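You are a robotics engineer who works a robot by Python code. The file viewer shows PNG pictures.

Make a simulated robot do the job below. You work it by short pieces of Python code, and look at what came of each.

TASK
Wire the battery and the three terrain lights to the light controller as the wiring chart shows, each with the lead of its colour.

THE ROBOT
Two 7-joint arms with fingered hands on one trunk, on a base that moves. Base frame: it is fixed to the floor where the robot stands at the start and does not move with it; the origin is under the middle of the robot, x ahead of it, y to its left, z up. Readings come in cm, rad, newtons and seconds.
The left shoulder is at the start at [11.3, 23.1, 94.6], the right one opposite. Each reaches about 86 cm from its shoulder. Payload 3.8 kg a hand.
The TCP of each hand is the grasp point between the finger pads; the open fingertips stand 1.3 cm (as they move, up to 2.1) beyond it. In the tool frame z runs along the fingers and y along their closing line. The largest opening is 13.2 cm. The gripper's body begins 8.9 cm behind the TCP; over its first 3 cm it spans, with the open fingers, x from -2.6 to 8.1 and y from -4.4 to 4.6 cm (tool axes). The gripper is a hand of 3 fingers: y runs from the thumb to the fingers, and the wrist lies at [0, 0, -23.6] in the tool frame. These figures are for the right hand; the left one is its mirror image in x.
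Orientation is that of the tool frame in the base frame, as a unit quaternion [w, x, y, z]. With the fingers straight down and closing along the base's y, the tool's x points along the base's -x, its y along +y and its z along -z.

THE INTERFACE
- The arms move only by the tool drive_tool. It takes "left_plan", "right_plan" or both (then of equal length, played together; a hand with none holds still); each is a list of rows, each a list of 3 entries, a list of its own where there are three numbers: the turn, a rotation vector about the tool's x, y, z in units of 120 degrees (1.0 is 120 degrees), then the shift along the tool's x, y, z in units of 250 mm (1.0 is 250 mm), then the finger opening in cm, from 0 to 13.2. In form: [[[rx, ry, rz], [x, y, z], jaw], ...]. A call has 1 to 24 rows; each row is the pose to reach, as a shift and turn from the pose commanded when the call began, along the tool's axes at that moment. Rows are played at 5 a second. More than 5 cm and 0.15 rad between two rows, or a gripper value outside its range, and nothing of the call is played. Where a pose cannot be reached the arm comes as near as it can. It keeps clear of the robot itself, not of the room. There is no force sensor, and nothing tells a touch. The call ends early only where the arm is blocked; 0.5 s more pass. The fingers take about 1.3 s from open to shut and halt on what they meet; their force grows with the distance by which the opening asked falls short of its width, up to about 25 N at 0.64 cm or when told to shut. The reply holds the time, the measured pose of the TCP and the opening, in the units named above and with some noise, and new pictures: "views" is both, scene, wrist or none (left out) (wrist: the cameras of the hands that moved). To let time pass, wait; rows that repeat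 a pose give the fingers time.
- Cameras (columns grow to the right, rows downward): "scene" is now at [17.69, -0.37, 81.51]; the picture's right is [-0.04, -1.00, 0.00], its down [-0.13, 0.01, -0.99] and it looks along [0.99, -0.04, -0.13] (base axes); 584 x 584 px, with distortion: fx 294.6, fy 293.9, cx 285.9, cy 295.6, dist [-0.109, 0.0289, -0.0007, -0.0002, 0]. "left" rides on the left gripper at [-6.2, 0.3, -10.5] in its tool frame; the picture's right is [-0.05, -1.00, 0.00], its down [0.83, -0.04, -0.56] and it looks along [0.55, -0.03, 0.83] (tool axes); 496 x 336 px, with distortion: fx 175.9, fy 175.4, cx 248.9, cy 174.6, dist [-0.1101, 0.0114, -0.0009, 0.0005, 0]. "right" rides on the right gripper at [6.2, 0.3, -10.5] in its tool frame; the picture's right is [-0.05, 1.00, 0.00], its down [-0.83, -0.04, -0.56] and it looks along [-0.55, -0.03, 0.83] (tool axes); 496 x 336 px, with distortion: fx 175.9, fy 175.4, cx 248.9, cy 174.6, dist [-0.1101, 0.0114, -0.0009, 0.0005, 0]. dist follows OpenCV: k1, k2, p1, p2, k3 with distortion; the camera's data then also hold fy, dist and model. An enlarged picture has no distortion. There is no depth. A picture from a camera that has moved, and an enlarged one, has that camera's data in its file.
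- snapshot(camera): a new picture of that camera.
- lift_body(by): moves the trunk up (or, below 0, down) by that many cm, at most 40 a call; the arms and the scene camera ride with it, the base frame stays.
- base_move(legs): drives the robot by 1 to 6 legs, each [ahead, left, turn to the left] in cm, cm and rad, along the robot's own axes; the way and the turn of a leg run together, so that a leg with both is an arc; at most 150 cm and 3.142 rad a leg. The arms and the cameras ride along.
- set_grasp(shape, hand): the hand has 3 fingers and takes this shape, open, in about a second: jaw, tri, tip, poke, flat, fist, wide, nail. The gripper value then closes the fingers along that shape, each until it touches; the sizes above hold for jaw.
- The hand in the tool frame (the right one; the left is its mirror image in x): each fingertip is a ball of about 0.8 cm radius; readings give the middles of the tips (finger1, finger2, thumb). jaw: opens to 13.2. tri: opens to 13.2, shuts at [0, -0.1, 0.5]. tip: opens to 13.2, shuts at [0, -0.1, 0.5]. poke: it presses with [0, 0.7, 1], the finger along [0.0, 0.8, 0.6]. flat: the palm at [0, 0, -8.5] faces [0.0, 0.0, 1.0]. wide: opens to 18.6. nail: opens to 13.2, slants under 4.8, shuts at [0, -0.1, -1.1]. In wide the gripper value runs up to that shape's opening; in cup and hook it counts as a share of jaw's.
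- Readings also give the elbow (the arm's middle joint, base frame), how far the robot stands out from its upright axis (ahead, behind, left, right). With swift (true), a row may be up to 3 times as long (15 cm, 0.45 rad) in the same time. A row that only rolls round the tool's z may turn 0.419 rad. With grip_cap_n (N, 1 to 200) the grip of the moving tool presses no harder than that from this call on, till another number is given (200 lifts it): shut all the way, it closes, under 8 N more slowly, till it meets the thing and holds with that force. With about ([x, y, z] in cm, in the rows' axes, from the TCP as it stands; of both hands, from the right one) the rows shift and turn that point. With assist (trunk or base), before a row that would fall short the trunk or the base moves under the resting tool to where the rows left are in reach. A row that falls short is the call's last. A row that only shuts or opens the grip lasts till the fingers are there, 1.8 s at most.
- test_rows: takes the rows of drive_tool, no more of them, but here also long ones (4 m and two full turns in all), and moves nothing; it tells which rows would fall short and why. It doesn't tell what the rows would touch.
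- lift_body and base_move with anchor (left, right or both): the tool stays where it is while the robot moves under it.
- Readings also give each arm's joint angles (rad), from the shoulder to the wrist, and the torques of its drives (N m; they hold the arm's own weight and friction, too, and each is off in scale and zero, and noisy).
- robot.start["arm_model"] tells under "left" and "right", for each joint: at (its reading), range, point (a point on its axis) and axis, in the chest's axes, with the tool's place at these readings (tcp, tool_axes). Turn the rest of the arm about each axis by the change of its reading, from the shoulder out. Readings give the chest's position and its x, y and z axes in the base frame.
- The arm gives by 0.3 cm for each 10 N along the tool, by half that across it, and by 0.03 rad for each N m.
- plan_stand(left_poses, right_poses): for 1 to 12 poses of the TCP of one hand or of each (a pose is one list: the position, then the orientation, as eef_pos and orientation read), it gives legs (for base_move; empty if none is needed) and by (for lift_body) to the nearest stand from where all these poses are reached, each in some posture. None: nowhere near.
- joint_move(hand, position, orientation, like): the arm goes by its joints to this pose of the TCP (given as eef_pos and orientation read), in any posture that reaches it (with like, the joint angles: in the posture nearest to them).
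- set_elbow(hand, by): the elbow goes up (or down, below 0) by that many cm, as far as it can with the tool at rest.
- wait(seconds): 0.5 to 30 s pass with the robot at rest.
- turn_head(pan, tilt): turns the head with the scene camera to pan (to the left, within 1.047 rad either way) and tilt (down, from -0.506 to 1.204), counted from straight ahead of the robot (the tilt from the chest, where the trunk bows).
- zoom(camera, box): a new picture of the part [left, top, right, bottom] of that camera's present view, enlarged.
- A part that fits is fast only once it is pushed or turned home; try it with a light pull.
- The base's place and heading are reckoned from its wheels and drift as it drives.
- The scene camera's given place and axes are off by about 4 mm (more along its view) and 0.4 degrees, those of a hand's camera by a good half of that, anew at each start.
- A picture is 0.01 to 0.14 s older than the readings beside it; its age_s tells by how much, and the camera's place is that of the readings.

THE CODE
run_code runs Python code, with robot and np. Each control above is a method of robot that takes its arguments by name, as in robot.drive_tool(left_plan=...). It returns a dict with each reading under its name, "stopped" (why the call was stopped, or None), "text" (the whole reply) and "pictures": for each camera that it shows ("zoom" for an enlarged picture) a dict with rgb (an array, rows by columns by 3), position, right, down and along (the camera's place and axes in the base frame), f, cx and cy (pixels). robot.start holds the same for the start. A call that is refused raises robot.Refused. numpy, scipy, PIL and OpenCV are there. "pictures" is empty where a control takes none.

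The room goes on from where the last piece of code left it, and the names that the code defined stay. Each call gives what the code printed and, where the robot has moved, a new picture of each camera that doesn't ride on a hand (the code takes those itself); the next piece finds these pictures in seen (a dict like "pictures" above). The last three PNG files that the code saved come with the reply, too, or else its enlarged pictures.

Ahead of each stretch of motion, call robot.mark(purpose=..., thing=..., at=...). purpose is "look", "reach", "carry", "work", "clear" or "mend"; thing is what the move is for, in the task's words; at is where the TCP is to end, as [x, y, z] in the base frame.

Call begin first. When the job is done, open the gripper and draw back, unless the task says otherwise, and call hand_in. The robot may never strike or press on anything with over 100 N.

Request:
begin()

```text
The code runs in /workdir/runs/start0.
time: 0.0
left_eef_pos: [40.13, 17.89, 102.62]
left_orientation: [0.001, 0.0, 1.0, 0.0]
left_finger_gap: 13.17
left_shape: jaw
left_fingertips: [[-1.19, 7.45, 0.49], [1.26, 7.45, 0.51], [-0.01, -7.53, 0.39]]
left_joint angles: [2.822, 1.318, -1.281, 1.803, -0.848, 2.011, -0.281]
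left_joint torques: [9.86, -1.08, 5.84, -3.02, -0.08, 0.05, 0.0]
left_elbow: [30.68, 42.21, 111.98]
right_eef_pos: [40.53, -17.06, 103.36]
right_orientation: [0.001, 0.001, 1.0, 0.0]
right_finger_gap: 13.2
right_shape: jaw
right_fingertips: [[1.18, 7.36, 0.58], [-1.17, 7.49, 0.46], [-0.03, -7.44, 0.36]]
right_joint angles: [2.841, 1.283, -1.297, 1.766, 2.292, -2.011, -0.283]
right_joint torques: [9.73, -0.34, 5.47, -2.98, -0.12, -0.01, 0.02]
right_elbow: [30.92, -41.56, 112.74]
trunk travel left (down, up): [-22.5, 25.7]
robot x, y, heading: [-0.26, 0.15, 0.003]
stands out: [48.8, 30.1, 49.3, 48.4]
chest position: [6.92, 0.01, 93.09]
chest axes: [[0.8015, 0.0, -0.598], [0.0, 1.0, 0.0], [0.598, 0.0, 0.8015]]
head pan, tilt: [-0.038, 0.134]
at 0 s; pictures: scene
```

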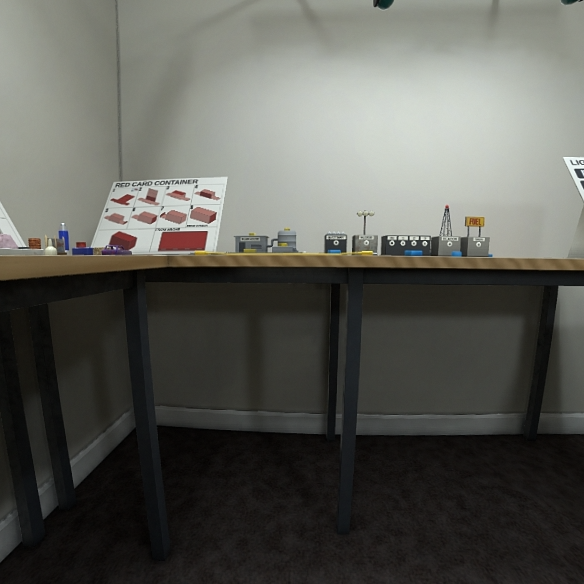

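```python
import json
print(robot.start.keys())
print(robot.start['arm_model'])
from PIL import Image
def save(p,name):
    Image.fromarray(p['rgb']).save(name)
r=robot.zoom(camera='scene',box=[310,170,510,290]); print(r['text']); z=r['pictures']['zoom']; print({k:v for k,v in z.items() if k!='rgb'}, z['rgb'].shape); save(z,'z1.png')
r=robot.snapshot(camera='left'); save(r['pictures']['left'],'l.png')
r=robot.snapshot(camera='right'); save(r['pictures']['right'],'r.png'); print({k:v for k,v in r['pictures']['right'].items() if k!='rgb'})
```

```text
dict_keys(['stopped', 'text', 'time', 'left_eef_pos', 'left_orientation', 'left_finger_gap', 'left_shape', 'left_fingertips', 'left_joint angles', 'left_joint torques', 'left_elbow', 'right_eef_pos', 'right_orientation', 'right_finger_gap', 'right_shape', 'right_fingertips', 'right_joint angles', 'right_joint torques', 'right_elbow', 'trunk travel left (down, up)', 'robot x, y, heading', 'stands out', 'chest position', 'chest axes', 'head pan, tilt', 'pictures', 'arm_model'])
{'left': {'at': [2.8215, 1.31755, -1.28037, 1.80258, -0.8484, 2.00992, -0.281], 'range': [[-1.15192, 2.96706], [-0.40143, 2.56563], [-2.56563, 2.56563], [0.03491, 2.51327], [-2.86234, 2.86234], [-2.00713, 2.00713], [-3.00197, 3.00197]], 'point': [[2.0, 17.39, 0.0], [2.64, 23.12, 3.8], [4.24, 29.55, 10.84], [7.93, 42.39, 29.27], [7.89, 35.53, 36.5], [6.82, 17.93, 46.44], [10.1, 17.93, 42.03]], 'axis': [[0.0, -0.9553, -0.2955], [-0.9492, -0.093, 0.3005], [-0.1653, -0.6654, -0.728], [0.9861, -0.123, -0.1115], [0.053, 0.8695, -0.4911], [0.7701, 0.2776, 0.5744], [-0.598, 0.0002, 0.8015]], 'slides': [False, False, False, False, False, False, False], 'tcp': [20.95, 17.92, 27.5], 'tool_axes': [[-0.8015, -0.0002, -0.598], [0.0, 1.0, -0.0003], [0.598, -0.0002, -0.8015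]]}, 'right': {'at': [2.84192, 1.28334, -1.29765, 1.76627, 2.29144, -2.0101, -0.28309], 'range': [[-1.15192, 2.96706], [-0.40143, 2.56563], [-2.56563, 2.56563], [0.03491, 2.51327], [-2.86234, 2.86234], [-2.00713, 2.00713], [-3.00197, 3.00197]], 'point': [[2.0, -17.39, 0.0], [2.6, -23.11, 3.81], [4.18, -29.29, 11.08], [7.81, -41.46, 29.97], [7.77, -34.6, 37.21], [6.71, -17.01, 47.16], [10.01, -17.01, 42.76]], 'axis': [[0.0, -0.9553, 0.2955], [0.9555, -0.0872, -0.282], [0.1636, -0.6388, 0.7518], [-0.9863, -0.1223, 0.1107], [-0.0526, 0.8692, 0.4916], [0.7683, -0.2792, 0.576], [0.5997, -0.0004, -0.8002]], 'slides': [False, False, False, False, False, False, False], 'tcp': [20.88, -17.02, 28.24], 'tool_axes': [[-0.8002, 0.0, -0.5997], [0.0002, 1.0, -0.0003], [0.5997, -0.0004, -0.8002]]}}
2.68 times; it has an f, cx and cy of its own
{'position': array([17.69, -0.37, 81.51]), 'right': array([-0.0392, -0.9992,  0.    ]), 'down': array([-0.1342,  0.0053, -0.9909]), 'along': array([ 0.9902, -0.0388, -0.1343]), 'f': 789.8, 'cx': -64.7, 'cy': 481.3, 'age_s': 0.137} (584, 584, 3)
{'position': array([ 34.14, -16.48, 113.8 ]), 'right': array([ 0.0512,  0.9987, -0.0014]), 'down': array([ 0.8292, -0.0418,  0.5574]), 'along': array([ 0.5566, -0.0296, -0.8303]), 'f': 175.9, 'cx': 248.9, 'cy': 174.6, 'fy': 175.4, 'dist': array([-0.1101,  0.0114, -0.0009,  0.0005,  0.    ]), 'model': 'radial', 'age_s': 0.128}
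at 0 s; pictures: z1.png, l.png, r.png
```

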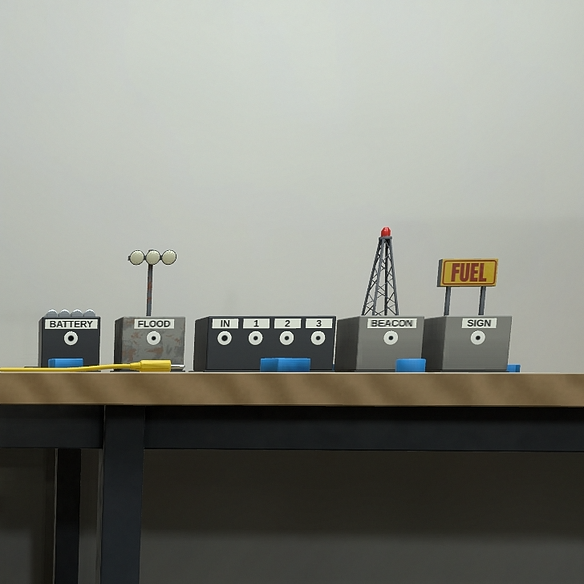

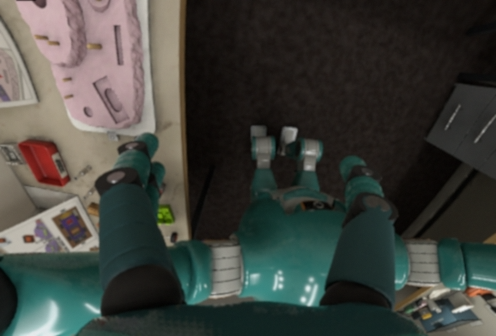

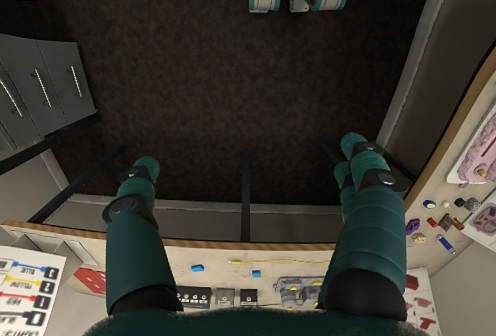

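```python
robot.mark(purpose='look',thing='wiring chart and leads',at=[40.5,-17,128])
r=robot.lift_body(by=25); print(r['text'])
r=robot.turn_head(pan=-0.3,tilt=0.45); print(r['text']); print({k:v for k,v in r['pictures']['scene'].items() if k!='rgb'})
```

```text
time: 3.6
left_eef_pos: [40.36, 18.0, 127.53]
left_orientation: [-0.002, 0.001, 1.0, -0.001]
left_finger_gap: 13.17
left_shape: jaw
left_fingertips: [[-1.19, 7.45, 0.49], [1.26, 7.45, 0.51], [-0.01, -7.53, 0.39]]
left_joint angles: [2.192, 1.121, -1.201, 1.538, -1.011, 2.009, -0.506]
left_joint torques: [12.85, 2.36, 6.64, -2.21, -0.02, 0.1, 0.05]
left_elbow: [25.22, 39.68, 136.97]
right_eef_pos: [40.62, -16.98, 128.07]
right_orientation: [-0.001, 0.0, 1.0, -0.001]
right_finger_gap: 13.2
right_shape: jaw
right_fingertips: [[1.18, 7.36, 0.58], [-1.17, 7.49, 0.46], [-0.03, -7.44, 0.36]]
right_joint angles: [2.22, 1.091, -1.223, 1.499, 2.135, -2.009, -0.511]
right_joint torques: [12.79, 2.95, 6.36, -1.85, -0.08, -0.07, 0.11]
right_elbow: [25.4, -38.1, 137.76]
trunk travel left (down, up): [-47.5, 0.7]
robot x, y, heading: [-0.24, 0.15, 0.003]
stands out: [49.1, 28.0, 46.6, 45.5]
chest position: [-0.81, -0.02, 117.61]
chest axes: [[0.9856, 0.0, -0.1693], [0.0, 1.0, 0.0], [0.1693, 0.0, 0.9856]]
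head pan, tilt: [-0.038, 0.134]
time: 4.8
left_eef_pos: [40.09, 17.91, 127.71]
left_orientation: [0.0, 0.0, 1.0, -0.002]
left_finger_gap: 13.17
left_shape: jaw
left_fingertips: [[-1.19, 7.45, 0.49], [1.26, 7.45, 0.51], [-0.01, -7.53, 0.39]]
left_joint angles: [2.194, 1.122, -1.199, 1.539, -1.009, 2.009, -0.506]
left_joint torques: [12.76, 2.21, 6.43, -2.5, -0.08, 0.05, 0.0]
left_elbow: [25.2, 39.88, 137.29]
right_eef_pos: [40.37, -17.08, 128.27]
right_orientation: [0.001, 0.0, 1.0, -0.001]
right_finger_gap: 13.2
right_shape: jaw
right_fingertips: [[1.18, 7.36, 0.58], [-1.17, 7.49, 0.46], [-0.03, -7.44, 0.36]]
right_joint angles: [2.222, 1.091, -1.223, 1.501, 2.135, -2.009, -0.511]
right_joint torques: [12.59, 2.84, 6.08, -2.17, -0.15, -0.02, 0.04]
right_elbow: [25.49, -38.88, 137.67]
trunk travel left (down, up): [-47.5, 0.7]
robot x, y, heading: [-0.26, 0.15, 0.003]
stands out: [48.9, 28.0, 46.6, 45.6]
chest position: [-0.93, 0.0, 117.67]
chest axes: [[0.9858, 0.0, -0.168], [0.0, 1.0, 0.0], [0.168, 0.0, 0.9858]]
head pan, tilt: [-0.302, 0.449]
{'position': array([ 19.67,  -2.76, 106.15]), 'right': array([-0.297 , -0.9549,  0.    ]), 'down': array([-0.4146,  0.129 , -0.9008]), 'along': array([ 0.8602, -0.2676, -0.4342]), 'f': 294.6, 'cx': 285.9, 'cy': 295.6, 'fy': 293.9, 'dist': array([-0.109 ,  0.0289, -0.0007, -0.0002,  0.    ]), 'model': 'radial', 'age_s': 0.129}
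at 5 s; pictures: scene
```

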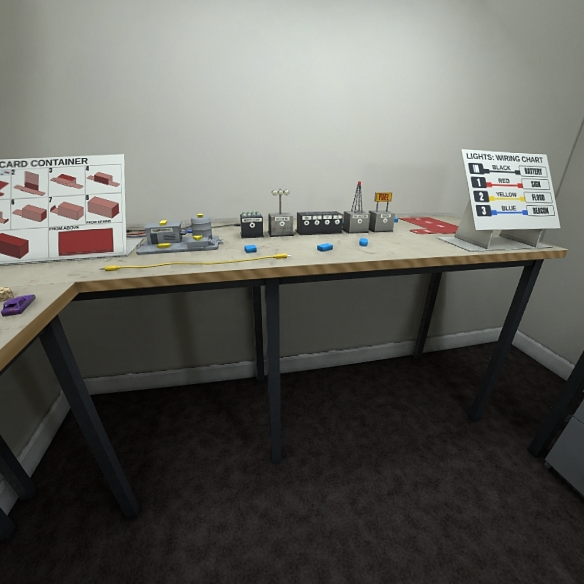

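```python
def zoom(cam,box,name):
    r=robot.zoom(camera=cam,box=box); z=r['pictures']['zoom']; save(z,name); return z
S0=seen['scene']
za=zoom('scene',[450,135,570,255],'z1.png')
zb=zoom('scene',[225,150,425,300],'z2.png')
zc=zoom('scene',[90,170,290,300],'z3.png')
```

```text
at 5 s; pictures: z1.png, z2.png, z3.png
```

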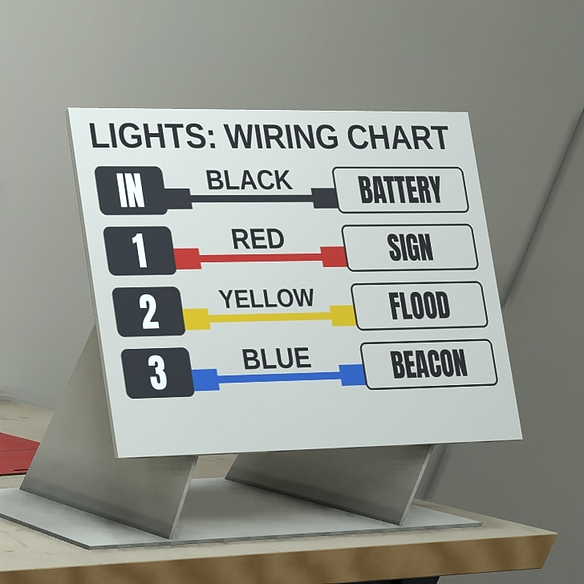

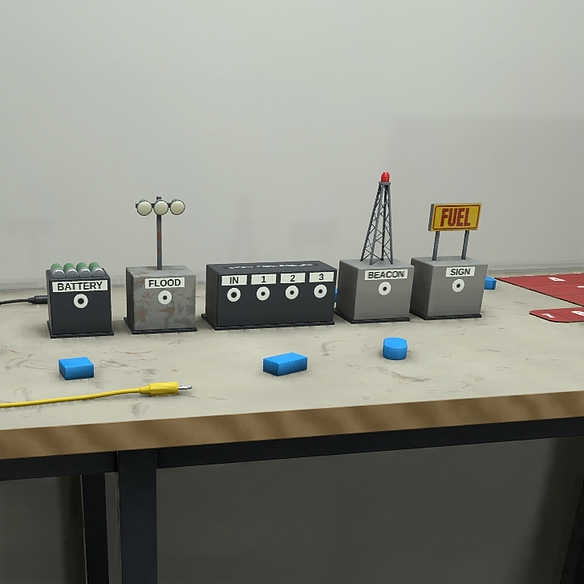

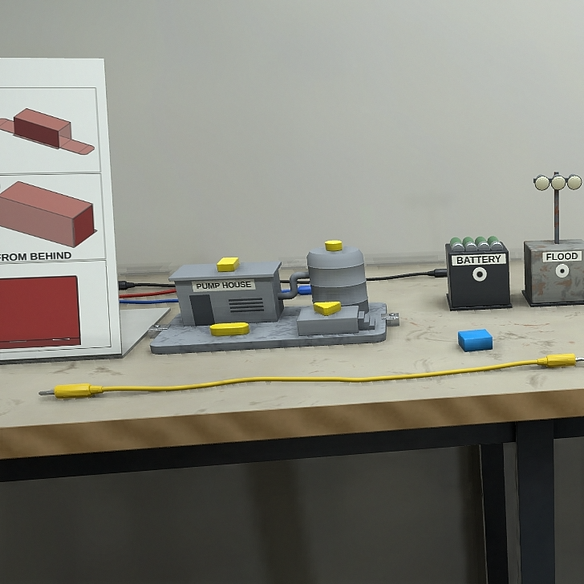

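```python
import cv2
def ray(p,u,v):
    if 'dist' in p and p['dist'] is not None:
        K=np.array([[p['f'],0,p['cx']],[0,p.get('fy',p['f']),p['cy']],[0,0,1.]])
        x,y=cv2.undistortPointsIter(np.array([[[u,v]]],float),K,np.array(p['dist'],float),None,None,(cv2.TERM_CRITERIA_COUNT|cv2.TERM_CRITERIA_EPS,100,1e-9))[0,0]
    else:
        x=(u-p['cx'])/p['f']; y=(v-p['cy'])/p['f']
    d=x*np.array(p['right'])+y*np.array(p['down'])+np.array(p['along'])
    return np.array(p['position'],float),d/np.linalg.norm(d)
def proj(p,P):
    d=np.array(P,float)-p['position']
    x,y,z=d@p['right'],d@p['down'],d@p['along']
    x/=z;y/=z
    if 'dist' in p and p['dist'] is not None:
        k1,k2,p1,p2,k3=p['dist']; r2=x*x+y*y; s=1+k1*r2+k2*r2*r2+k3*r2**3
        x,y=x*s+2*p1*x*y+p2*(r2+2*x*x), y*s+p1*(r2+2*y*y)+2*p2*x*y
    return np.array([p['f']*x+p['cx'],p.get('fy',p['f'])*y+p['cy']])
def tri(*obs):
    A=np.zeros((3,3));b=np.zeros(3);rs=[]
    for p,u,v in obs:
        o,d=ray(p,u,v);M=np.eye(3)-np.outer(d,d);A+=M;b+=M@o;rs.append((o,M))
    X=np.linalg.solve(A,b)
    return X.round(2),[round(float(np.linalg.norm(M@(X-o))),2) for o,M in rs]
def onz(p,u,v,z):
    o,d=ray(p,u,v);return (o+d*(z-o[2])/d[2]).round(2)
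z_start=z
for n,a,b in [('batt',(71,338),(80,301)),('flood',(153,338),(164,297)),('IN',(224,338),(233,294)),('1',(255,338),(263,293)),('2',(286,338),(291,292)),('3',(318,338),(320,291)),('beacon',(391,338),(385,288)),('sign',(478,338),(458,285)),('ytip',(184,368),(190,387))]:
    print(n,tri((z_start,*a),(zb,*b)))
r=robot.snapshot(camera='right'); R0=r['pictures']['right']; save(R0,'r.png')
zr=zoom('right',[130,200,370,336],'z1.png')
```

```text
batt (array([113.  , -20.39,  85.81]), [0.02, 0.02])
flood (array([112.3 , -30.13,  85.8 ]), [0.05, 0.05])
IN (array([111.56, -38.43,  85.78]), [0.05, 0.05])
1 (array([111.13, -42.04,  85.76]), [0.09, 0.09])
2 (array([110.69, -45.52,  85.75]), [0.05, 0.05])
3 (array([110.25, -49.13,  85.74]), [0.05, 0.05])
beacon (array([109.58, -57.55,  85.72]), [0.07, 0.07])
sign (array([108.61, -67.29,  85.7 ]), [0.04, 0.04])
ytip (array([ 90.25, -26.15,  82.08]), [0.0, 0.0])
at 5 s; pictures: r.png, z1.png
```

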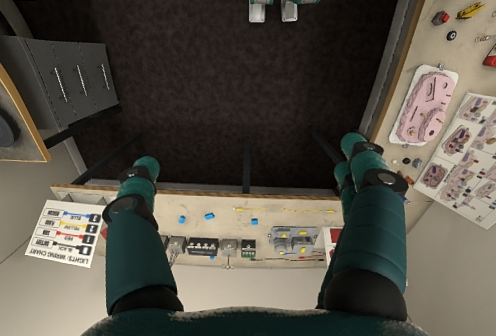

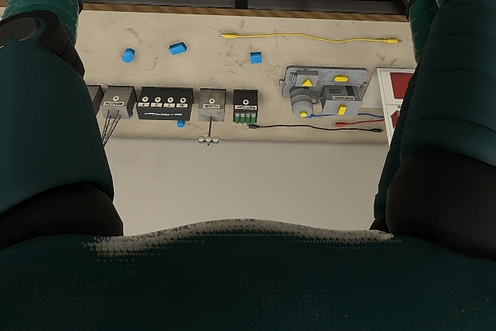

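```python
zr1=zoom('right',[235,215,335,283],'z1.png')
zr2=zoom('right',[150,200,270,281],'z2.png')
zs=zoom('scene',[115,195,245,265],'z3.png')
for u,v in [(0,427),(300,404),(583,388)]:
    print(onz(zb,u,v,81.4))
print('corner',onz(S0,78,282,81.4),onz(S0,0,345,81.4),onz(S0,567,250,81.4))
```

```text
[86.67 -8.03 81.4 ]
[ 84.53 -34.84  81.4 ]
[ 80.71 -62.88  81.4 ]
corner [89.44 24.89 81.4 ] [64.94 29.02 81.4 ] [  74.08 -115.64   81.4 ]
at 5 s; pictures: z1.png, z2.png, z3.png
```

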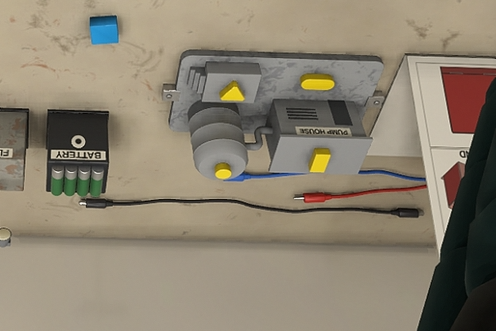

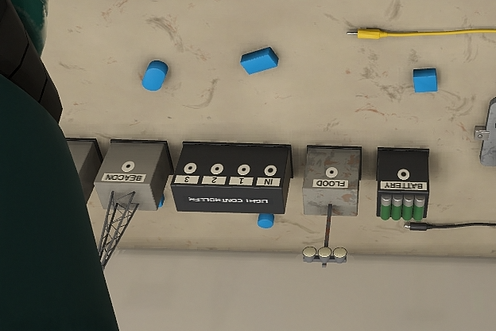

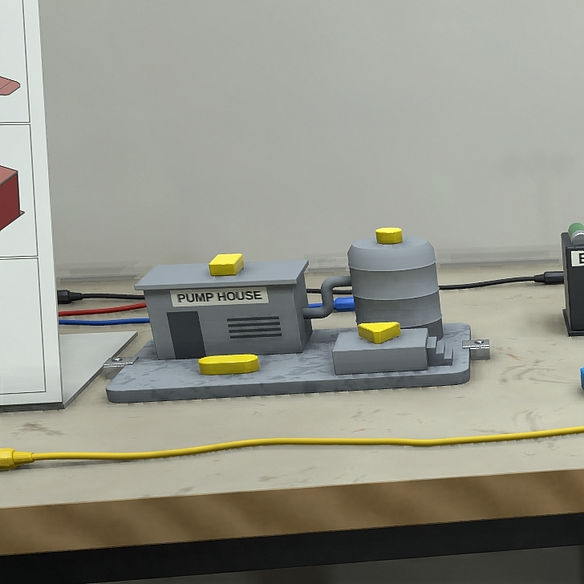

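```python
T=81.4
for n,u,v in [('blk R tip',80,203),('blk R back',114,204),('blk L back',392,212),('blk L tip',423,214),('red R tip',294,198),('red R back',330,196),('red vis end',426,186),('blue R back',252,176),('blue',425,178)]:
    print(n,onz(zr1,u,v,T+0.6))
for n,u,v in [('base FL',182,50),('base FR',382,57),('base BR?',380,120),('stand corner',405,54),('stand back',365,180),('wall1',100,237),('wall2',430,246),('cube',104,42)]:
    print(n,onz(zr1,u,v,T+0.3))
print('tank knob',tri((zr1,222,172),(zs,388,231)))
print('roof knob',tri((zr1,320,162),(zs,227,257)))
print('roof FL',tri((zr1,275,135),(zs,296,278)), tri((zr1,372,139),(zs,135,287)))
for n,u,v in [('y L tip',40,394),('y L back',100,388),('y R back',540,362),]:
    print(n,onz(zc,u,v,T+0.6))
for n,u,v in [('y R tip',346,34),('y R back',388,33),('cyl',155,72),('blk',260,58),('cube',425,77),('cyl2',266,220)]:
    print(n,onz(zr2,u,v,T+0.9))
print('beacon top',tri((z_start,386,229),(zb,385,173)),'flood',tri((z_start,152,257),(zb,160,207)),'sign',tri((z_start,497,259),(zb,481,205)))
print('stand top',tri((robot.start['pictures']['scene'],227,177),(S0,124,154)))
print('stand bottom',onz(zs,62,408,T))
```

```text
blk R tip [133.66 -21.87  82.  ]
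blk R back [134.12 -17.29  82.  ]
blk L back [137.88  20.57  82.  ]
blk L tip [138.59  24.89  82.  ]
red R tip [133.8    6.86  82.  ]
red R back [133.54  11.62  82.  ]
red vis end [131.75  23.93  82.  ]
blue R back [128.35   0.86  82.  ]
blue [129.88  23.43  82.  ]
base FL [103.5   -8.77  81.7 ]
base FR [105.81  13.94  81.7 ]
base BR? [117.57  15.67  81.7 ]
stand corner [105.41  16.45  81.7 ]
stand back [130.48  15.86  81.7 ]
wall1 [143.08 -19.51  81.7 ]
wall2 [147.73  27.79  81.7 ]
cube [101.73 -17.52  81.7 ]
tank knob (array([114.35,  -4.78,  89.93]), [0.2, 0.2])
roof knob (array([114.87,   6.35,  88.68]), [0.08, 0.08])
roof FL (array([111.48,   1.56,  87.52]), [0.4, 0.4]) (array([112.7 ,  12.22,  87.43]), [0.1, 0.1])
y L tip [95.12 21.35 82.  ]
y L back [95.25 16.77 82.  ]
y R back [ 90.83 -21.66  82.  ]
y R tip [ 90.23 -26.83  82.3 ]
y R back [ 90.31 -21.68  82.3 ]
cyl [ 95.77 -52.06  82.3 ]
blk [ 93.88 -38.11  82.3 ]
cube [ 98.41 -17.43  82.3 ]
cyl2 [130.29 -43.69  82.3 ]
beacon top (array([112.65, -57.78,  98.63]), [0.03, 0.03]) flood (array([114.45, -30.34,  95.5 ]), [0.07, 0.07]) sign (array([110.22, -69.98,  94.9 ]), [0.11, 0.11])
stand top (array([120.05,  15.29, 108.11]), [0.19, 0.19])
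stand bottom [106.27  17.04  81.4 ]
at 5 s; pictures: none, as the robot has not moved
```

```python
r=robot.snapshot(camera='left'); L0=r['pictures']['left']; Image.fromarray(L0['rgb']).rotate(180).resize((992,672),Image.LANCZOS).save('l.png')
print({k:v for k,v in L0.items() if k!='rgb'})
print(onz(R0,258,20,5),onz(R0,290,20,5))
zy=zoom('scene',[262,241,302,271],'z1.png')
zk=zoom('scene',[295,200,345,240],'z2.png')
print(zy['f'],zk['f'])
```

```text
{'position': array([ 46.41,  18.4 , 137.98]), 'right': array([ 5.060e-02, -9.987e-01,  1.000e-04]), 'down': array([-0.831 , -0.042 ,  0.5547]), 'along': array([-0.554 , -0.0281, -0.8321]), 'f': 175.9, 'cx': 248.9, 'cy': 174.6, 'fy': 175.4, 'dist': array([-0.1101,  0.0114, -0.0009,  0.0005,  0.    ]), 'model': 'radial', 'age_s': 0.114}
[ 10.24 -10.23   5.  ] [10.79  9.39  5.  ]
4094.7 3381.3
at 5 s; pictures: l.png, z1.png, z2.png
```

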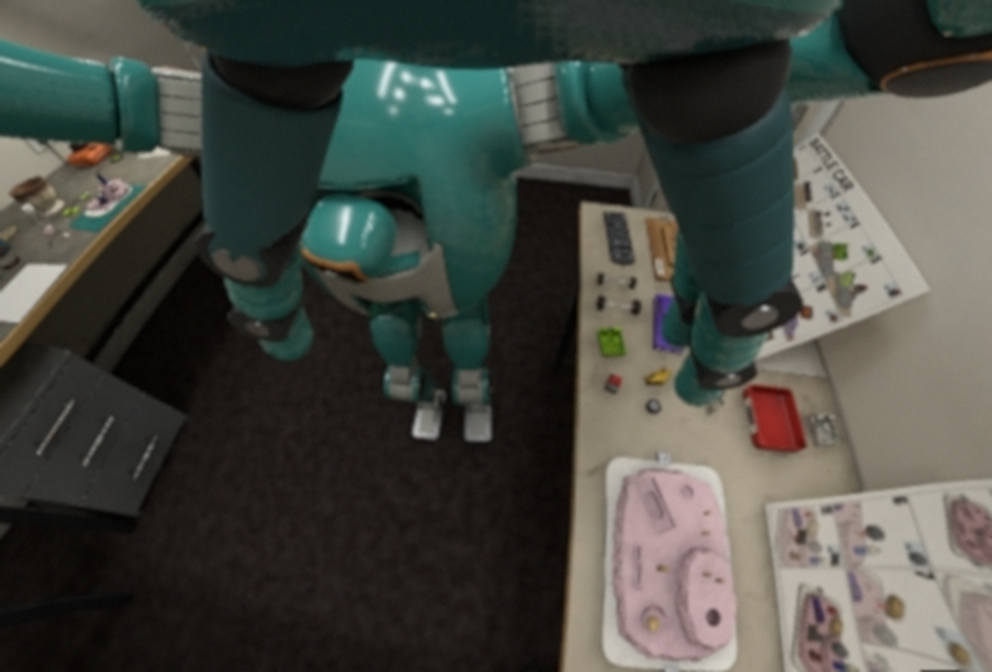

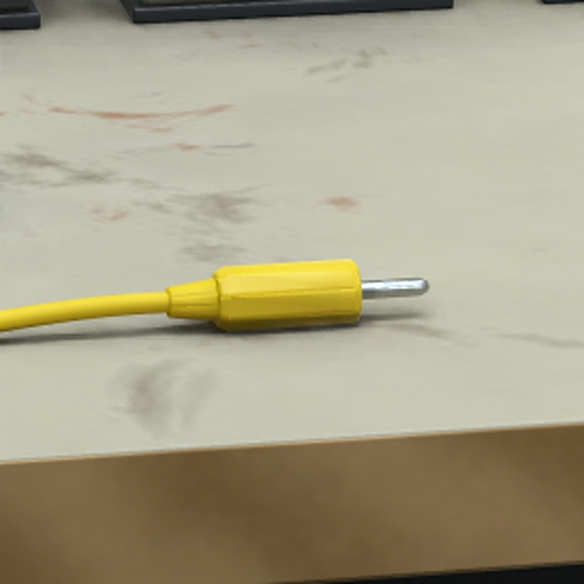

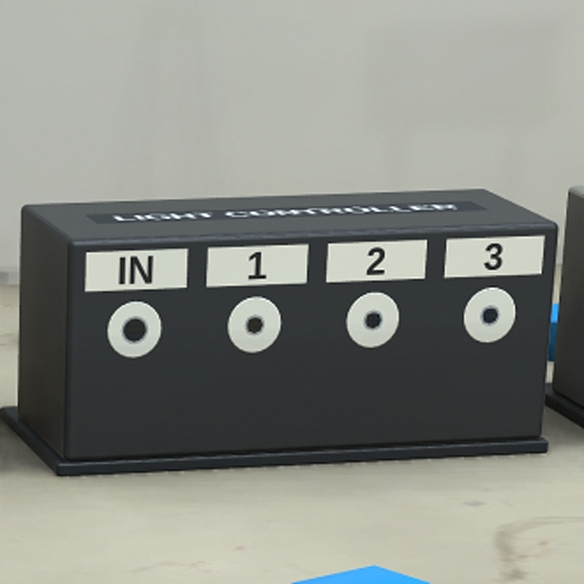

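```python
from scipy.spatial.transform import Rotation as Rot
def q2R(q): return Rot.from_quat([q[1],q[2],q[3],q[0]]).as_matrix()
def R2q(R):
    x,y,z,w=Rot.from_matrix(R).as_quat(); return [float(w),float(x),float(y),float(z)]
def Rplug(hand,yaw,tilt=0.,roll=0.):
    # plug points along heading yaw; hand camera sits behind the plug
    d=np.array([np.cos(yaw),np.sin(yaw),0]); z=np.array([0,0,-1.])
    x=-d if hand=='right' else d
    R=np.column_stack([x,np.cross(z,x),z])
    l=np.array([-np.sin(yaw),np.cos(yaw),0])
    return Rot.from_rotvec(d*roll).as_matrix()@Rot.from_rotvec(-l*tilt).as_matrix()@R
def pose(p,R): return [float(a) for a in p]+R2q(R)
H=-0.095
tests={'blueR':[128.3,-0.8,83],'redR':[133.7,9.8,83],'blkR':[133.9,-19,83]}
for n,p in tests.items():
    for hand in ['right','left']:
        try:
            r=robot.plan_stand(**{hand+'_poses':[pose(p,Rplug(hand,-np.pi/2))]}); print(n,hand,r['text'])
        except Exception as e: print(n,hand,e)
r=robot.plan_stand(left_poses=[pose([110,-20.4,86.5],Rplug('left',H)),pose([108,-49,86.5],Rplug('left',H))],right_poses=[pose([109,-38,86.5],Rplug('right',H)),pose([106,-67,86.5],Rplug('right',H))]); print(r['text'])
r=robot.plan_stand(left_poses=[pose([95,18.5,83],Rplug('left',np.pi/2))],right_poses=[pose([90.3,-23.5,83],Rplug('right',-np.pi/2))]); print(r['text'], r.keys())
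```

```text
blueR right legs: [[60.0, 7.5, 0.0], [0.0, 0.0, 0.524]]
by: -10.0
blueR left legs: [[60.0, -7.5, 0.0], [0.0, 0.0, -0.524]]
by: -10.0
redR right legs: [[60.0, 7.5, 0.0], [0.0, 0.0, 1.047]]
by: -10.0
redR left legs: [[60.0, 0.0, 0.0], [0.0, 0.0, -1.047]]
by: -10.0
blkR right legs: [[60.0, -7.5, 0.0], [0.0, 0.0, 1.047]]
by: -10.0
blkR left legs: [[67.5, -45.0, 0.0], [0.0, 0.0, -0.524]]
by: -10.0
legs: [[67.5, -45.0, 0.0]]
by: 0.0
legs: [[37.5, 0.0, 0.0]]
by: -10.0 dict_keys(['stopped', 'text', 'legs', 'by', 'pictures'])
at 5 s; pictures: scene
```

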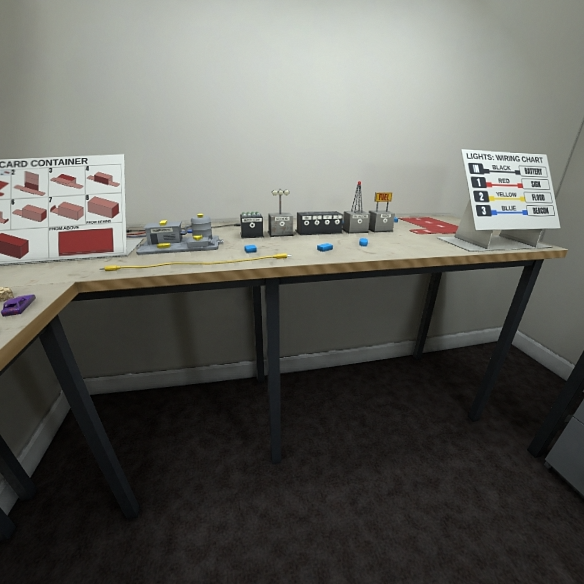

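```python
from scipy.optimize import least_squares
AM=robot.start['arm_model']
def fk_chest(hand,q):
    m=AM[hand]; R=np.eye(3); t=np.zeros(3); pts=[]
    for i in range(7):
        a=np.array(m['axis'][i]); a=a/np.linalg.norm(a); p=np.array(m['point'][i])
        pts.append(R@p+t)
        Ri=Rot.from_rotvec(a*(q[i]-m['at'][i])).as_matrix()
        t=R@(p-Ri@p)+t; R=R@Ri
    return R@np.array(m['tcp'])+t, R@np.array(m['tool_axes']).T, np.array(pts)
def chest_of(r): return np.array(r['chest position']), np.array(r['chest axes']).T
def chest_model(bx,by,h,cz):
    s=(117.67-cz)/(117.67-93.09); bow=0.169+s*(0.641-0.169); cx=-0.67+s*7.85
    Rz=Rot.from_rotvec([0,0,h]).as_matrix()
    return np.array([bx,by,0])+Rz@np.array([cx,0,cz]), Rz@Rot.from_rotvec([0,bow,0]).as_matrix()
def fk(hand,q,ch):
    p,R,pts=fk_chest(hand,q); return ch[0]+ch[1]@p, ch[1]@R, ch[0]+pts@ch[1].T
def ik(hand,p,R,ch,q0,w=0.02):
    lo,hi=np.array(AM[hand]['range']).T; q0=np.clip(q0,lo+1e-3,hi-1e-3)
    def f(q):
        pp,RR,_=fk(hand,q,ch)
        return np.r_[pp-p,30*Rot.from_matrix(RR@R.T).as_rotvec(),w*(q-q0)]
    s=least_squares(f,q0,bounds=(lo,hi)); e=f(s.x)
    return s.x,round(float(np.linalg.norm(e[:3])),2),round(float(np.linalg.norm(e[3:6])/30),3)
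st=robot.wait.__self__ if False else None
cur=robot.snapshot(camera='scene'); print(cur.keys())
ch=(np.array([-0.93,0,117.67]),np.array([[0.9858,0,-0.168],[0,1,0],[0.168,0,0.9858]]).T)
qL=np.array([2.194,1.122,-1.199,1.539,-1.009,2.009,-0.506]); qR=np.array([2.222,1.091,-1.223,1.501,2.135,-2.009,-0.511])
print(fk('left',qL,ch)); print(fk('right',qR,ch)[0])
np.set_printoptions(precision=2,suppress=True,linewidth=160)
for stand in [(62,-15,-0.1,117.6),(66,-35,-0.1,117.6),(60,-25,-0.1,108)]:
    c=chest_model(*stand); print(stand)
    for hand,p,h,q0 in [('left',[95.2,18.9,82.8],np.pi/2,qL),('left',[110,-30,86.3],H,qL+[0,0,0,0,0,0,-2.4]),('left',[95.2,18.9,82.8],np.pi/2,qR),('left',[110,-30,86.3],H,qR),('left',[109,-49,86.3],H,qR),('right',[90.3,-23.8,82.8],-np.pi/2,qR),('right',[108.5,-45.5,86.3],H,qR),('right',[106.5,-67,86.3],H,qR)]:
        q,e1,e2=ik(hand,np.array(p),Rplug(hand,h),c,q0); print(' ',hand,p,q,e1,e2,fk(hand,q,c)[2][3])
```

```text
dict_keys(['stopped', 'text', 'taken', 'pictures'])
(array([ 40.12017379,  17.88621005, 127.73704505]), array([[-1.00001410e+00,  1.86147152e-03,  5.91424853e-04],
       [ 1.83960891e-03,  9.99996114e-01, -2.05774000e-03],
       [-5.95250586e-04, -2.09710621e-03, -1.00001367e+00]]), array([[  1.0416    ,  17.39      , 117.334     ],
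       [  3.19230014,  23.34008618, 120.10054626],
       [  9.43162408,  28.96703082, 124.88347583],
       [ 25.22703862,  39.71213709, 137.2610562 ],
       [ 31.25569587,  33.9725112 , 142.74264252],
       [ 40.10717504,  17.94197702, 151.36735739],
       [ 40.10212685,  17.92991321, 145.87125846]]))
[ 40.47635962 -17.00035678 128.33446115]
(62, -15, -0.1, 117.6)
  left [95.2, 18.9, 82.8] [ 1.39  1.7  -1.79  2.27 -1.8   0.95 -2.12] 0.0 0.0 [ 80.24  37.71 124.22]
  left [110, -30, 86.3] [ 1.89  0.29 -1.77  1.47 -1.57  1.05 -3.  ] 4.45 0.223 [ 98.99  -0.88 122.33]
  left [95.2, 18.9, 82.8] [ 1.33  1.7  -1.71  2.27  1.34 -0.97  1.01] 0.0 0.0 [ 80.    37.89 123.83]
  left [110, -30, 86.3] [ 1.74  0.17 -1.55  0.98  1.69 -1.32 -0.41] 0.0 0.0 [ 98.19  -3.45 116.99]
  left [109, -49, 86.3] [ 1.85 -0.4  -1.57  0.2   1.82 -1.26 -0.61] 5.44 0.137 [ 86.9  -17.85 114.81]
  right [90.3, -23.8, 82.8] [ 1.25  0.69 -1.33  2.2   1.18 -1.57  1.65] 0.0 0.0 [ 89.9  -53.7  107.54]
  right [108.5, -45.5, 86.3] [ 1.5   1.12 -1.52  1.65  1.6  -1.24 -0.74] 0.0 0.0 [ 85.68 -62.3  119.49]
  right [106.5, -67, 86.3] [ 1.39  1.38 -1.54  1.34  1.78 -1.19 -1.36] 0.0 0.0 [ 78.53 -67.47 120.49]
(66, -35, -0.1, 117.6)
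  left [95.2, 18.9, 82.8] [ 1.48  2.03 -2.09  1.92 -1.45  0.78 -2.98] 0.0 0.0 [ 73.85  19.4  127.36]
  left [110, -30, 86.3] [ 2.14  0.64 -2.26  1.99 -1.57  0.64 -3.  ] 2.58 0.141 [101.77 -11.44 132.24]
  left [95.2, 18.9, 82.8] [ 1.47  2.03 -2.09  1.92  1.7  -0.78  0.16] 0.0 0.0 [ 73.85  19.39 127.37]
  left [110, -30, 86.3] [ 1.57  0.82 -1.5   1.81  1.5  -1.31 -0.24] 0.0 0.0 [102.87  -2.07 117.87]
  left [109, -49, 86.3] [ 1.73  0.26 -1.54  1.29  1.62 -1.31 -0.2 ] 0.0 0.0 [103.15 -20.67 117.48]
  right [90.3, -23.8, 82.8] [ 1.5   0.07 -1.45  1.77  1.25 -1.52  1.91] 0.0 0.0 [ 97.46 -52.75 108.87]
  right [108.5, -45.5, 86.3] [ 1.59  0.73 -1.5   1.75  1.51 -1.31 -0.22] 0.0 0.0 [ 96.9  -71.96 117.67]
  right [106.5, -67, 86.3] [ 1.48  1.28 -1.54  1.9   1.55 -1.2  -0.64] 0.0 0.0 [ 85.67 -85.52 120.77]
(60, -25, -0.1, 108)
  left [95.2, 18.9, 82.8] [ 1.81  2.15 -1.8   2.2  -1.47  1.17 -2.67] 0.0 0.0 [ 69.41  28.85 117.82]
  left [110, -30, 86.3] [ 2.04  0.69 -1.53  1.81 -1.57  1.35 -3.  ] 4.37 0.203 [101.12  -0.79 115.  ]
  left [95.2, 18.9, 82.8] [ 1.79  2.15 -1.79  2.2   1.67 -1.16  0.47] 0.0 0.0 [ 69.43  28.82 117.92]
  left [110, -30, 86.3] [ 1.95  0.64 -1.41  1.51  1.68 -1.48 -0.28] 0.0 0.0 [101.52  -1.42 112.24]
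  left [109, -49, 86.3] [ 2.13 -0.06 -1.48  0.56  1.81 -1.51 -0.52] 0.0 0.0 [ 94.13 -23.09 111.12]
  right [90.3, -23.8, 82.8] [ 1.85  0.5  -1.34  2.1   1.51 -1.53  1.89] 0.0 0.0 [ 96.74 -52.98 107.9 ]
  right [108.5, -45.5, 86.3] [ 1.84  1.06 -1.37  1.76  1.67 -1.47 -0.48] 0.0 0.0 [ 90.01 -68.86 112.53]
  right [106.5, -67, 86.3] [ 1.74  1.5  -1.43  1.69  1.74 -1.4  -1.01] 0.0 0.0 [ 78.91 -77.64 114.39]
at 5 s; pictures: none, as the robot has not moved
```

```python
state={}
def upd(r,pr=True):
    for k,v in r.items():
        if k not in('pictures','text'): state[k]=v
    if pr:
        for h in ['left','right']:
            R=q2R(state[h+'_orientation']); d=R[:,0]*(1 if h=='left' else -1)
            print(h,state[h+'_eef_pos'],'plugdir',d.round(3),'z',R[:,2].round(3),'gap',state[h+'_finger_gap'],'q',state[h+'_joint angles'],'elb',state[h+'_elbow'])
        print('t',state['time'],'stopped',r.get('stopped'),'base',state['robot x, y, heading'],'chest',state['chest position'])
    return r
np.set_printoptions(precision=3,suppress=True,linewidth=160)
robot.mark(purpose='reach',thing='yellow lead',at=[95,-51,128])
r=upd(robot.base_move(legs=[[57.5,-27,-0.1]]))
r=upd(robot.turn_head(pan=0.0,tilt=0.65),False); S1=r['pictures']['scene']; print({k:v for k,v in S1.items() if k!='rgb'})
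r=robot.snapshot(camera='right'); R1=r['pictures']['right']; save(R1,'r.png')
r=robot.snapshot(camera='left'); L1=r['pictures']['left']; save(L1,'l.png')
```

```text
left [97.4, -15.4, 127.58] plugdir [-0.996  0.088 -0.002] z [ 0.002 -0.    -1.   ] gap 13.17 q [2.196, 1.122, -1.199, 1.539, -1.009, 2.011, -0.504] elb [84.64, 7.52, 137.27]
right [94.75, -50.18, 128.25] plugdir [ 0.996 -0.09   0.004] z [ 0.004  0.002 -1.   ] gap 13.2 q [2.222, 1.091, -1.223, 1.501, 2.135, -2.009, -0.51] elb [77.46, -70.42, 137.84]
t 8.2 stopped None base [55.24, -29.19, -0.09] chest [54.89, -29.5, 117.67]
{'position': array([ 75.13, -31.27, 104.33]), 'right': array([-0.09 , -0.996,  0.   ]), 'down': array([-0.602,  0.054, -0.796]), 'along': array([ 0.793, -0.072, -0.605]), 'f': 294.6, 'cx': 285.9, 'cy': 295.6, 'fy': 293.9, 'dist': array([-0.109,  0.029, -0.001, -0.   ,  0.   ]), 'model': 'radial', 'age_s': 0.124}
at 9 s; pictures: scene, r.png, l.png
```

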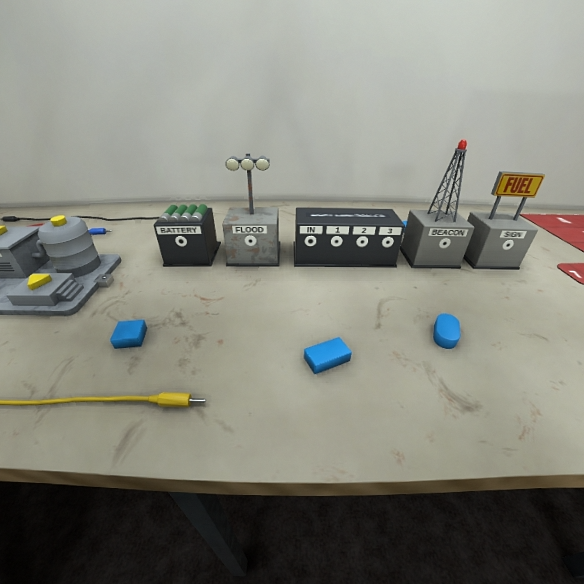

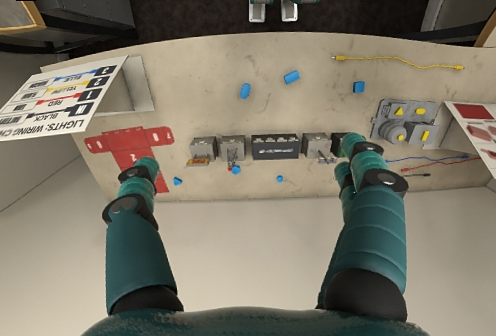

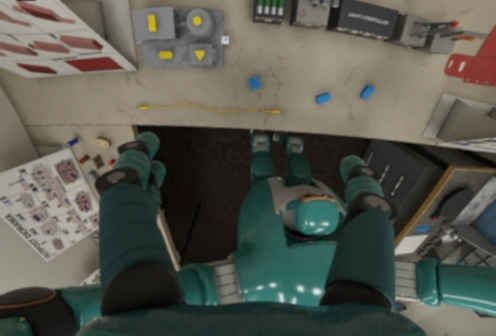

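```python
a1=zoom('scene',[140,360,220,440],'z1.png')
a2=zoom('left',[120,80,200,134],'z2.png')
a3=zoom('right',[390,40,496,200],'z3.png')
```

```text
at 9 s; pictures: z1.png, z2.png, z3.png
```

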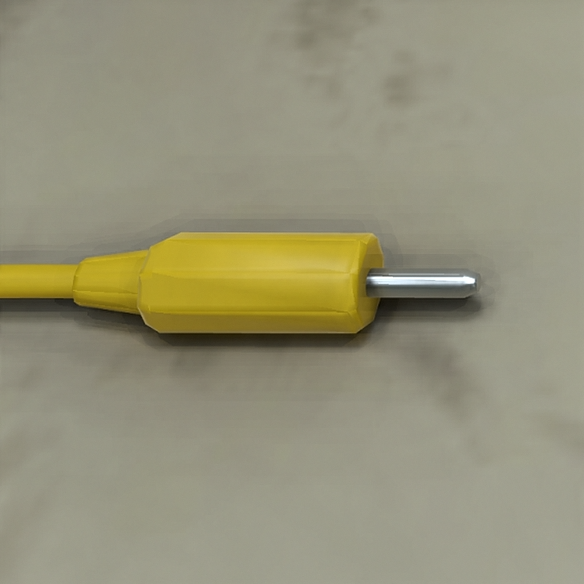

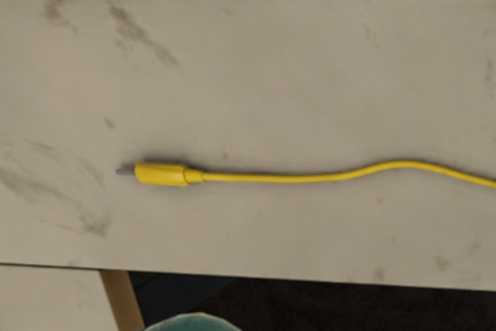

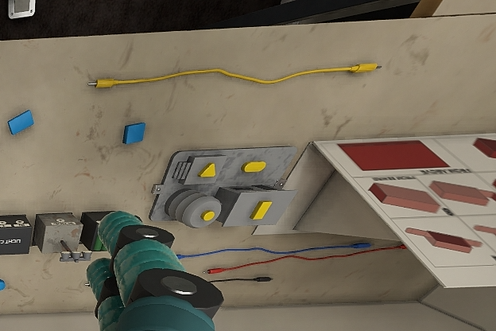

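```python
b1=zoom('scene',[150,175,290,315],'z1.png')
b2=zoom('scene',[285,175,410,300],'z2.png')
b3=zoom('scene',[400,175,545,320],'z3.png')
```

```text
at 9 s; pictures: z1.png, z2.png, z3.png
```

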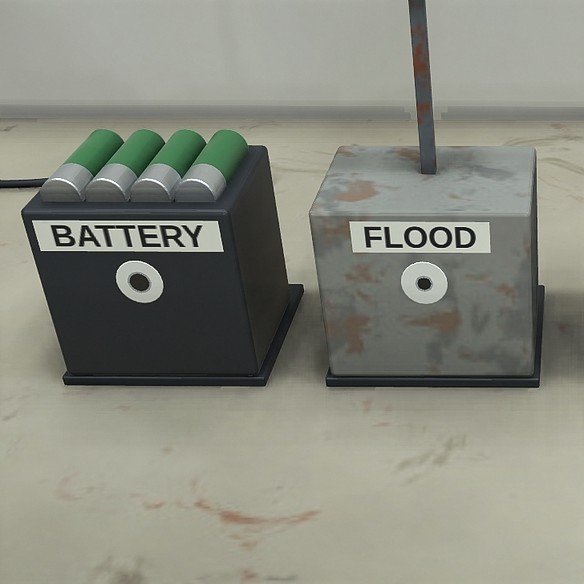

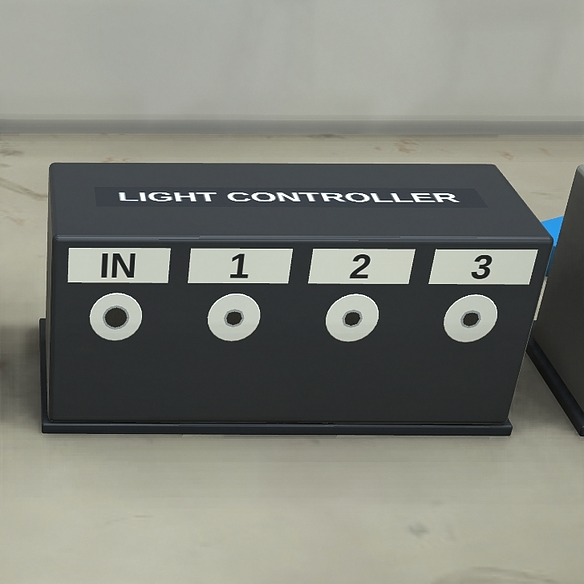

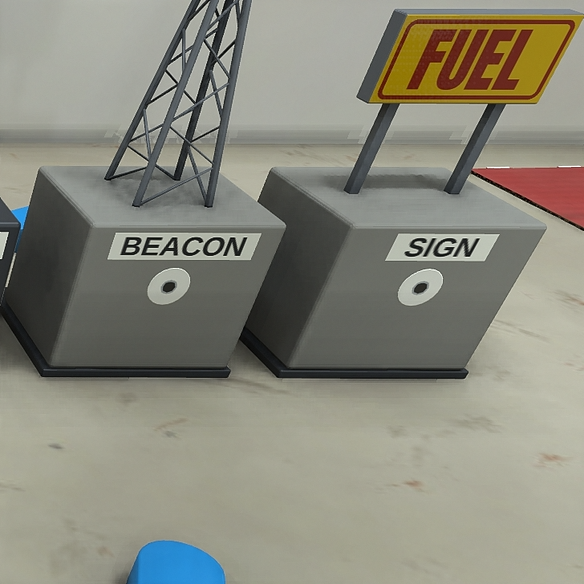

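```python
SOCKPX={'BATTERY':(b1,140,282),'FLOOD':(b1,424,283),'IN':(b2,115.5,317),'1':(b2,233.5,317.5),'2':(b2,352,318),'3':(b2,470,318),'BEACON':(b3,168.5,286.5),'SIGN':(b3,420,287.5)}
SOCK={k:onz(*v,85.8) for k,v in SOCKPX.items()}
for k,v in SOCK.items(): print(k,v)
print('yR tip',tri((a1,479,285),(a3,87,84)),'front',onz(a1,369,283,82.05),'rear',onz(a1,152,282,82.05),'relief',onz(a1,77,282,82.05),'tip',onz(a1,479,285,82.05))
print('dia',np.linalg.norm(ray(a1,260,232)[1]-ray(a1,260,333)[1])*np.linalg.norm(onz(a1,260,283,82.05)-a1['position']))
print('yL tip',tri((a2,116,171),(a3,381,67)),'front',onz(a2,137,173,82.05),'rear',onz(a2,186,176,82.05),'tip',onz(a2,116,171,82.05))
print('yL by right cam',onz(a3,381,67,82.05),onz(a3,375,67,82.05),onz(a3,358,68.5,82.05))
print('yR by right cam',onz(a3,87,84,82.05),onz(a3,96,84,82.05),onz(a3,113,83,82.05))
a4=zoom('left',[245,85,325,139],'z1.png')
for n,u,v in [('blueR',178,257),('blueL tip',374,245),('blueL back',355,246),('redR tip',202,272),('redR back',224,269),('blkL',272,279)]: print(n,onz(a3,u,v,82.05))
```

```text
BATTERY [113.38 -19.94  85.8 ]
FLOOD [112.42 -29.7   85.8 ]
IN [111.58 -37.98  85.8 ]
1 [111.22 -41.57  85.8 ]
2 [110.86 -45.17  85.8 ]
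3 [110.53 -48.77  85.8 ]
BEACON [109.67 -57.06  85.8 ]
SIGN [108.69 -66.85  85.8 ]
yR tip (array([ 89.67, -25.92,  82.41]), [0.18, 0.18]) front [ 90.14 -24.27  82.05] rear [ 90.4  -21.53  82.05] relief [ 90.49 -20.59  82.05] tip [ 89.99 -25.66  82.05]
dia 1.207461849120078
yL tip (array([93.83, 20.42, 83.47]), [0.16, 0.16]) front [93.29 20.29 82.05] rear [93.02 17.5  82.05] tip [93.44 21.46 82.05]
yL by right cam [94.1  22.06 82.05] [93.96 21.08 82.05] [93.79 18.42 82.05]
yR by right cam [ 89.64 -25.96  82.05] [ 89.85 -24.44  82.05] [ 90.11 -21.59  82.05]
blueR [127.56   0.39  82.05]
blueL tip [130.56  44.8   82.05]
blueL back [130.23  40.57  82.05]
redR tip [132.93   7.72  82.05]
redR back [132.75  12.79  82.05]
blkL [137.66  26.12  82.05]
at 9 s; pictures: z1.png
```

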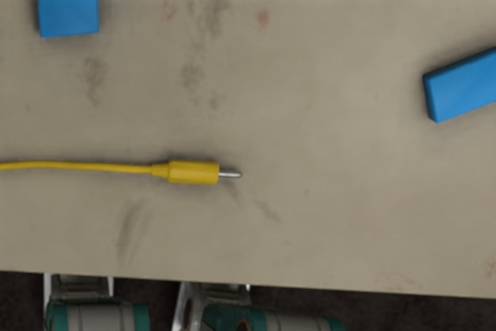

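```python
ch=chest_of(state); qL=np.array(state['left_joint angles']); qR=np.array(state['right_joint angles'])
pL=np.array([93.4,18.3,95]); RL=Rplug('left',np.pi/2+H)
qg,e1,e2=ik('left',pL,RL,ch,np.array([1.6,1.4,-1.5,1.9,1.5,-1.3,0.7])); print(qg,e1,e2)
p0=fk('left',qL,ch)[0]
for s in np.linspace(0,1,11):
    p,R,pts=fk('left',qL+s*(qg-qL),ch); u=(pL-p0)/np.linalg.norm(pL-p0); d=p-p0; 
    print(round(s,1),p.round(1),'z',R[:,2].round(2),'wrist',pts[5].round(0),'elbow',pts[3].round(0),'dev',np.linalg.norm(d-u*(d@u)).round(1))
def rows_for(hand,poses,jaws,ref=None):
    p0,R0_=ref if ref is not None else CMD[hand]
    return [[list(map(float,Rot.from_matrix(R0_.T@R).as_rotvec()/np.radians(120))),list(map(float,R0_.T@(np.array(p)-p0)/25.)),float(j)] for (p,R),j in zip(poses,jaws)]
def meas(hand): return np.array(state[hand+'_eef_pos']),q2R(state[hand+'_orientation'])
CMD={h:meas(h) for h in ['left','right']}
print(robot.test_rows(left_plan=rows_for('left',[(pL,RL),([110,-30,88],Rplug('left',H))],[4,4]))['text'])
```

```text
[ 1.51   1.957 -1.62   1.919  1.793 -1.229  0.226] 0.0 0.0
0.0 [ 97.3 -15.3 127.7] z [ 0. -0. -1.] wrist [ 97. -15. 151.] elbow [ 84.   8. 137.] dev 0.0
0.1 [ 95.7 -20.7 126.6] z [-0.16 -0.38 -0.91] wrist [ 99. -12. 148.] elbow [ 84.  10. 135.] dev 5.0
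0.2 [ 95.6 -25.1 129. ] z [-0.23 -0.71 -0.66] wrist [101.  -8. 145.] elbow [ 83.  13. 134.] dev 6.3
0.3 [ 98.8 -26.7 133.3] z [-0.15 -0.93 -0.33] wrist [102.  -5. 141.] elbow [ 82.  15. 132.] dev 4.0
0.4 [105.4 -24.5 136.8] z [ 0.11 -0.99 -0.03] wrist [103.  -1. 137.] elbow [ 80.  17. 131.] dev 7.1
0.5 [113.7 -18.2 136.6] z [ 0.47 -0.88  0.12] wrist [103.   3. 134.] elbow [ 78.  19. 130.] dev 16.3
0.6 [120.4  -8.7 131.3] z [ 0.78 -0.62  0.04] wrist [102.   6. 130.] elbow [ 76.  21. 129.] dev 24.3
0.7 [122.3   2.  121.7] z [ 0.92 -0.32 -0.23] wrist [101.   9. 127.] elbow [ 74.  22. 128.] dev 27.5
0.8 [117.8  11.2 110.1] z [ 0.81 -0.06 -0.58] wrist [ 99.  13. 124.] elbow [ 71.  23. 128.] dev 23.8
0.9 [107.3  16.9 100.2] z [ 0.47  0.05 -0.88] wrist [ 96.  16. 121.] elbow [ 68.  24. 128.] dev 13.8
1.0 [93.4 18.3 95. ] z [ 0. -0. -1.] wrist [ 93.  18. 119.] elbow [ 66.  24. 128.] dev 0.0
every row is in reach
left fingertips at the last pose, as now bent (base frame): [[108.1, -37.2, 87.4], [110.5, -37.5, 87.4], [110.8, -22.5, 87.5]]
at 9 s; pictures: scene
```

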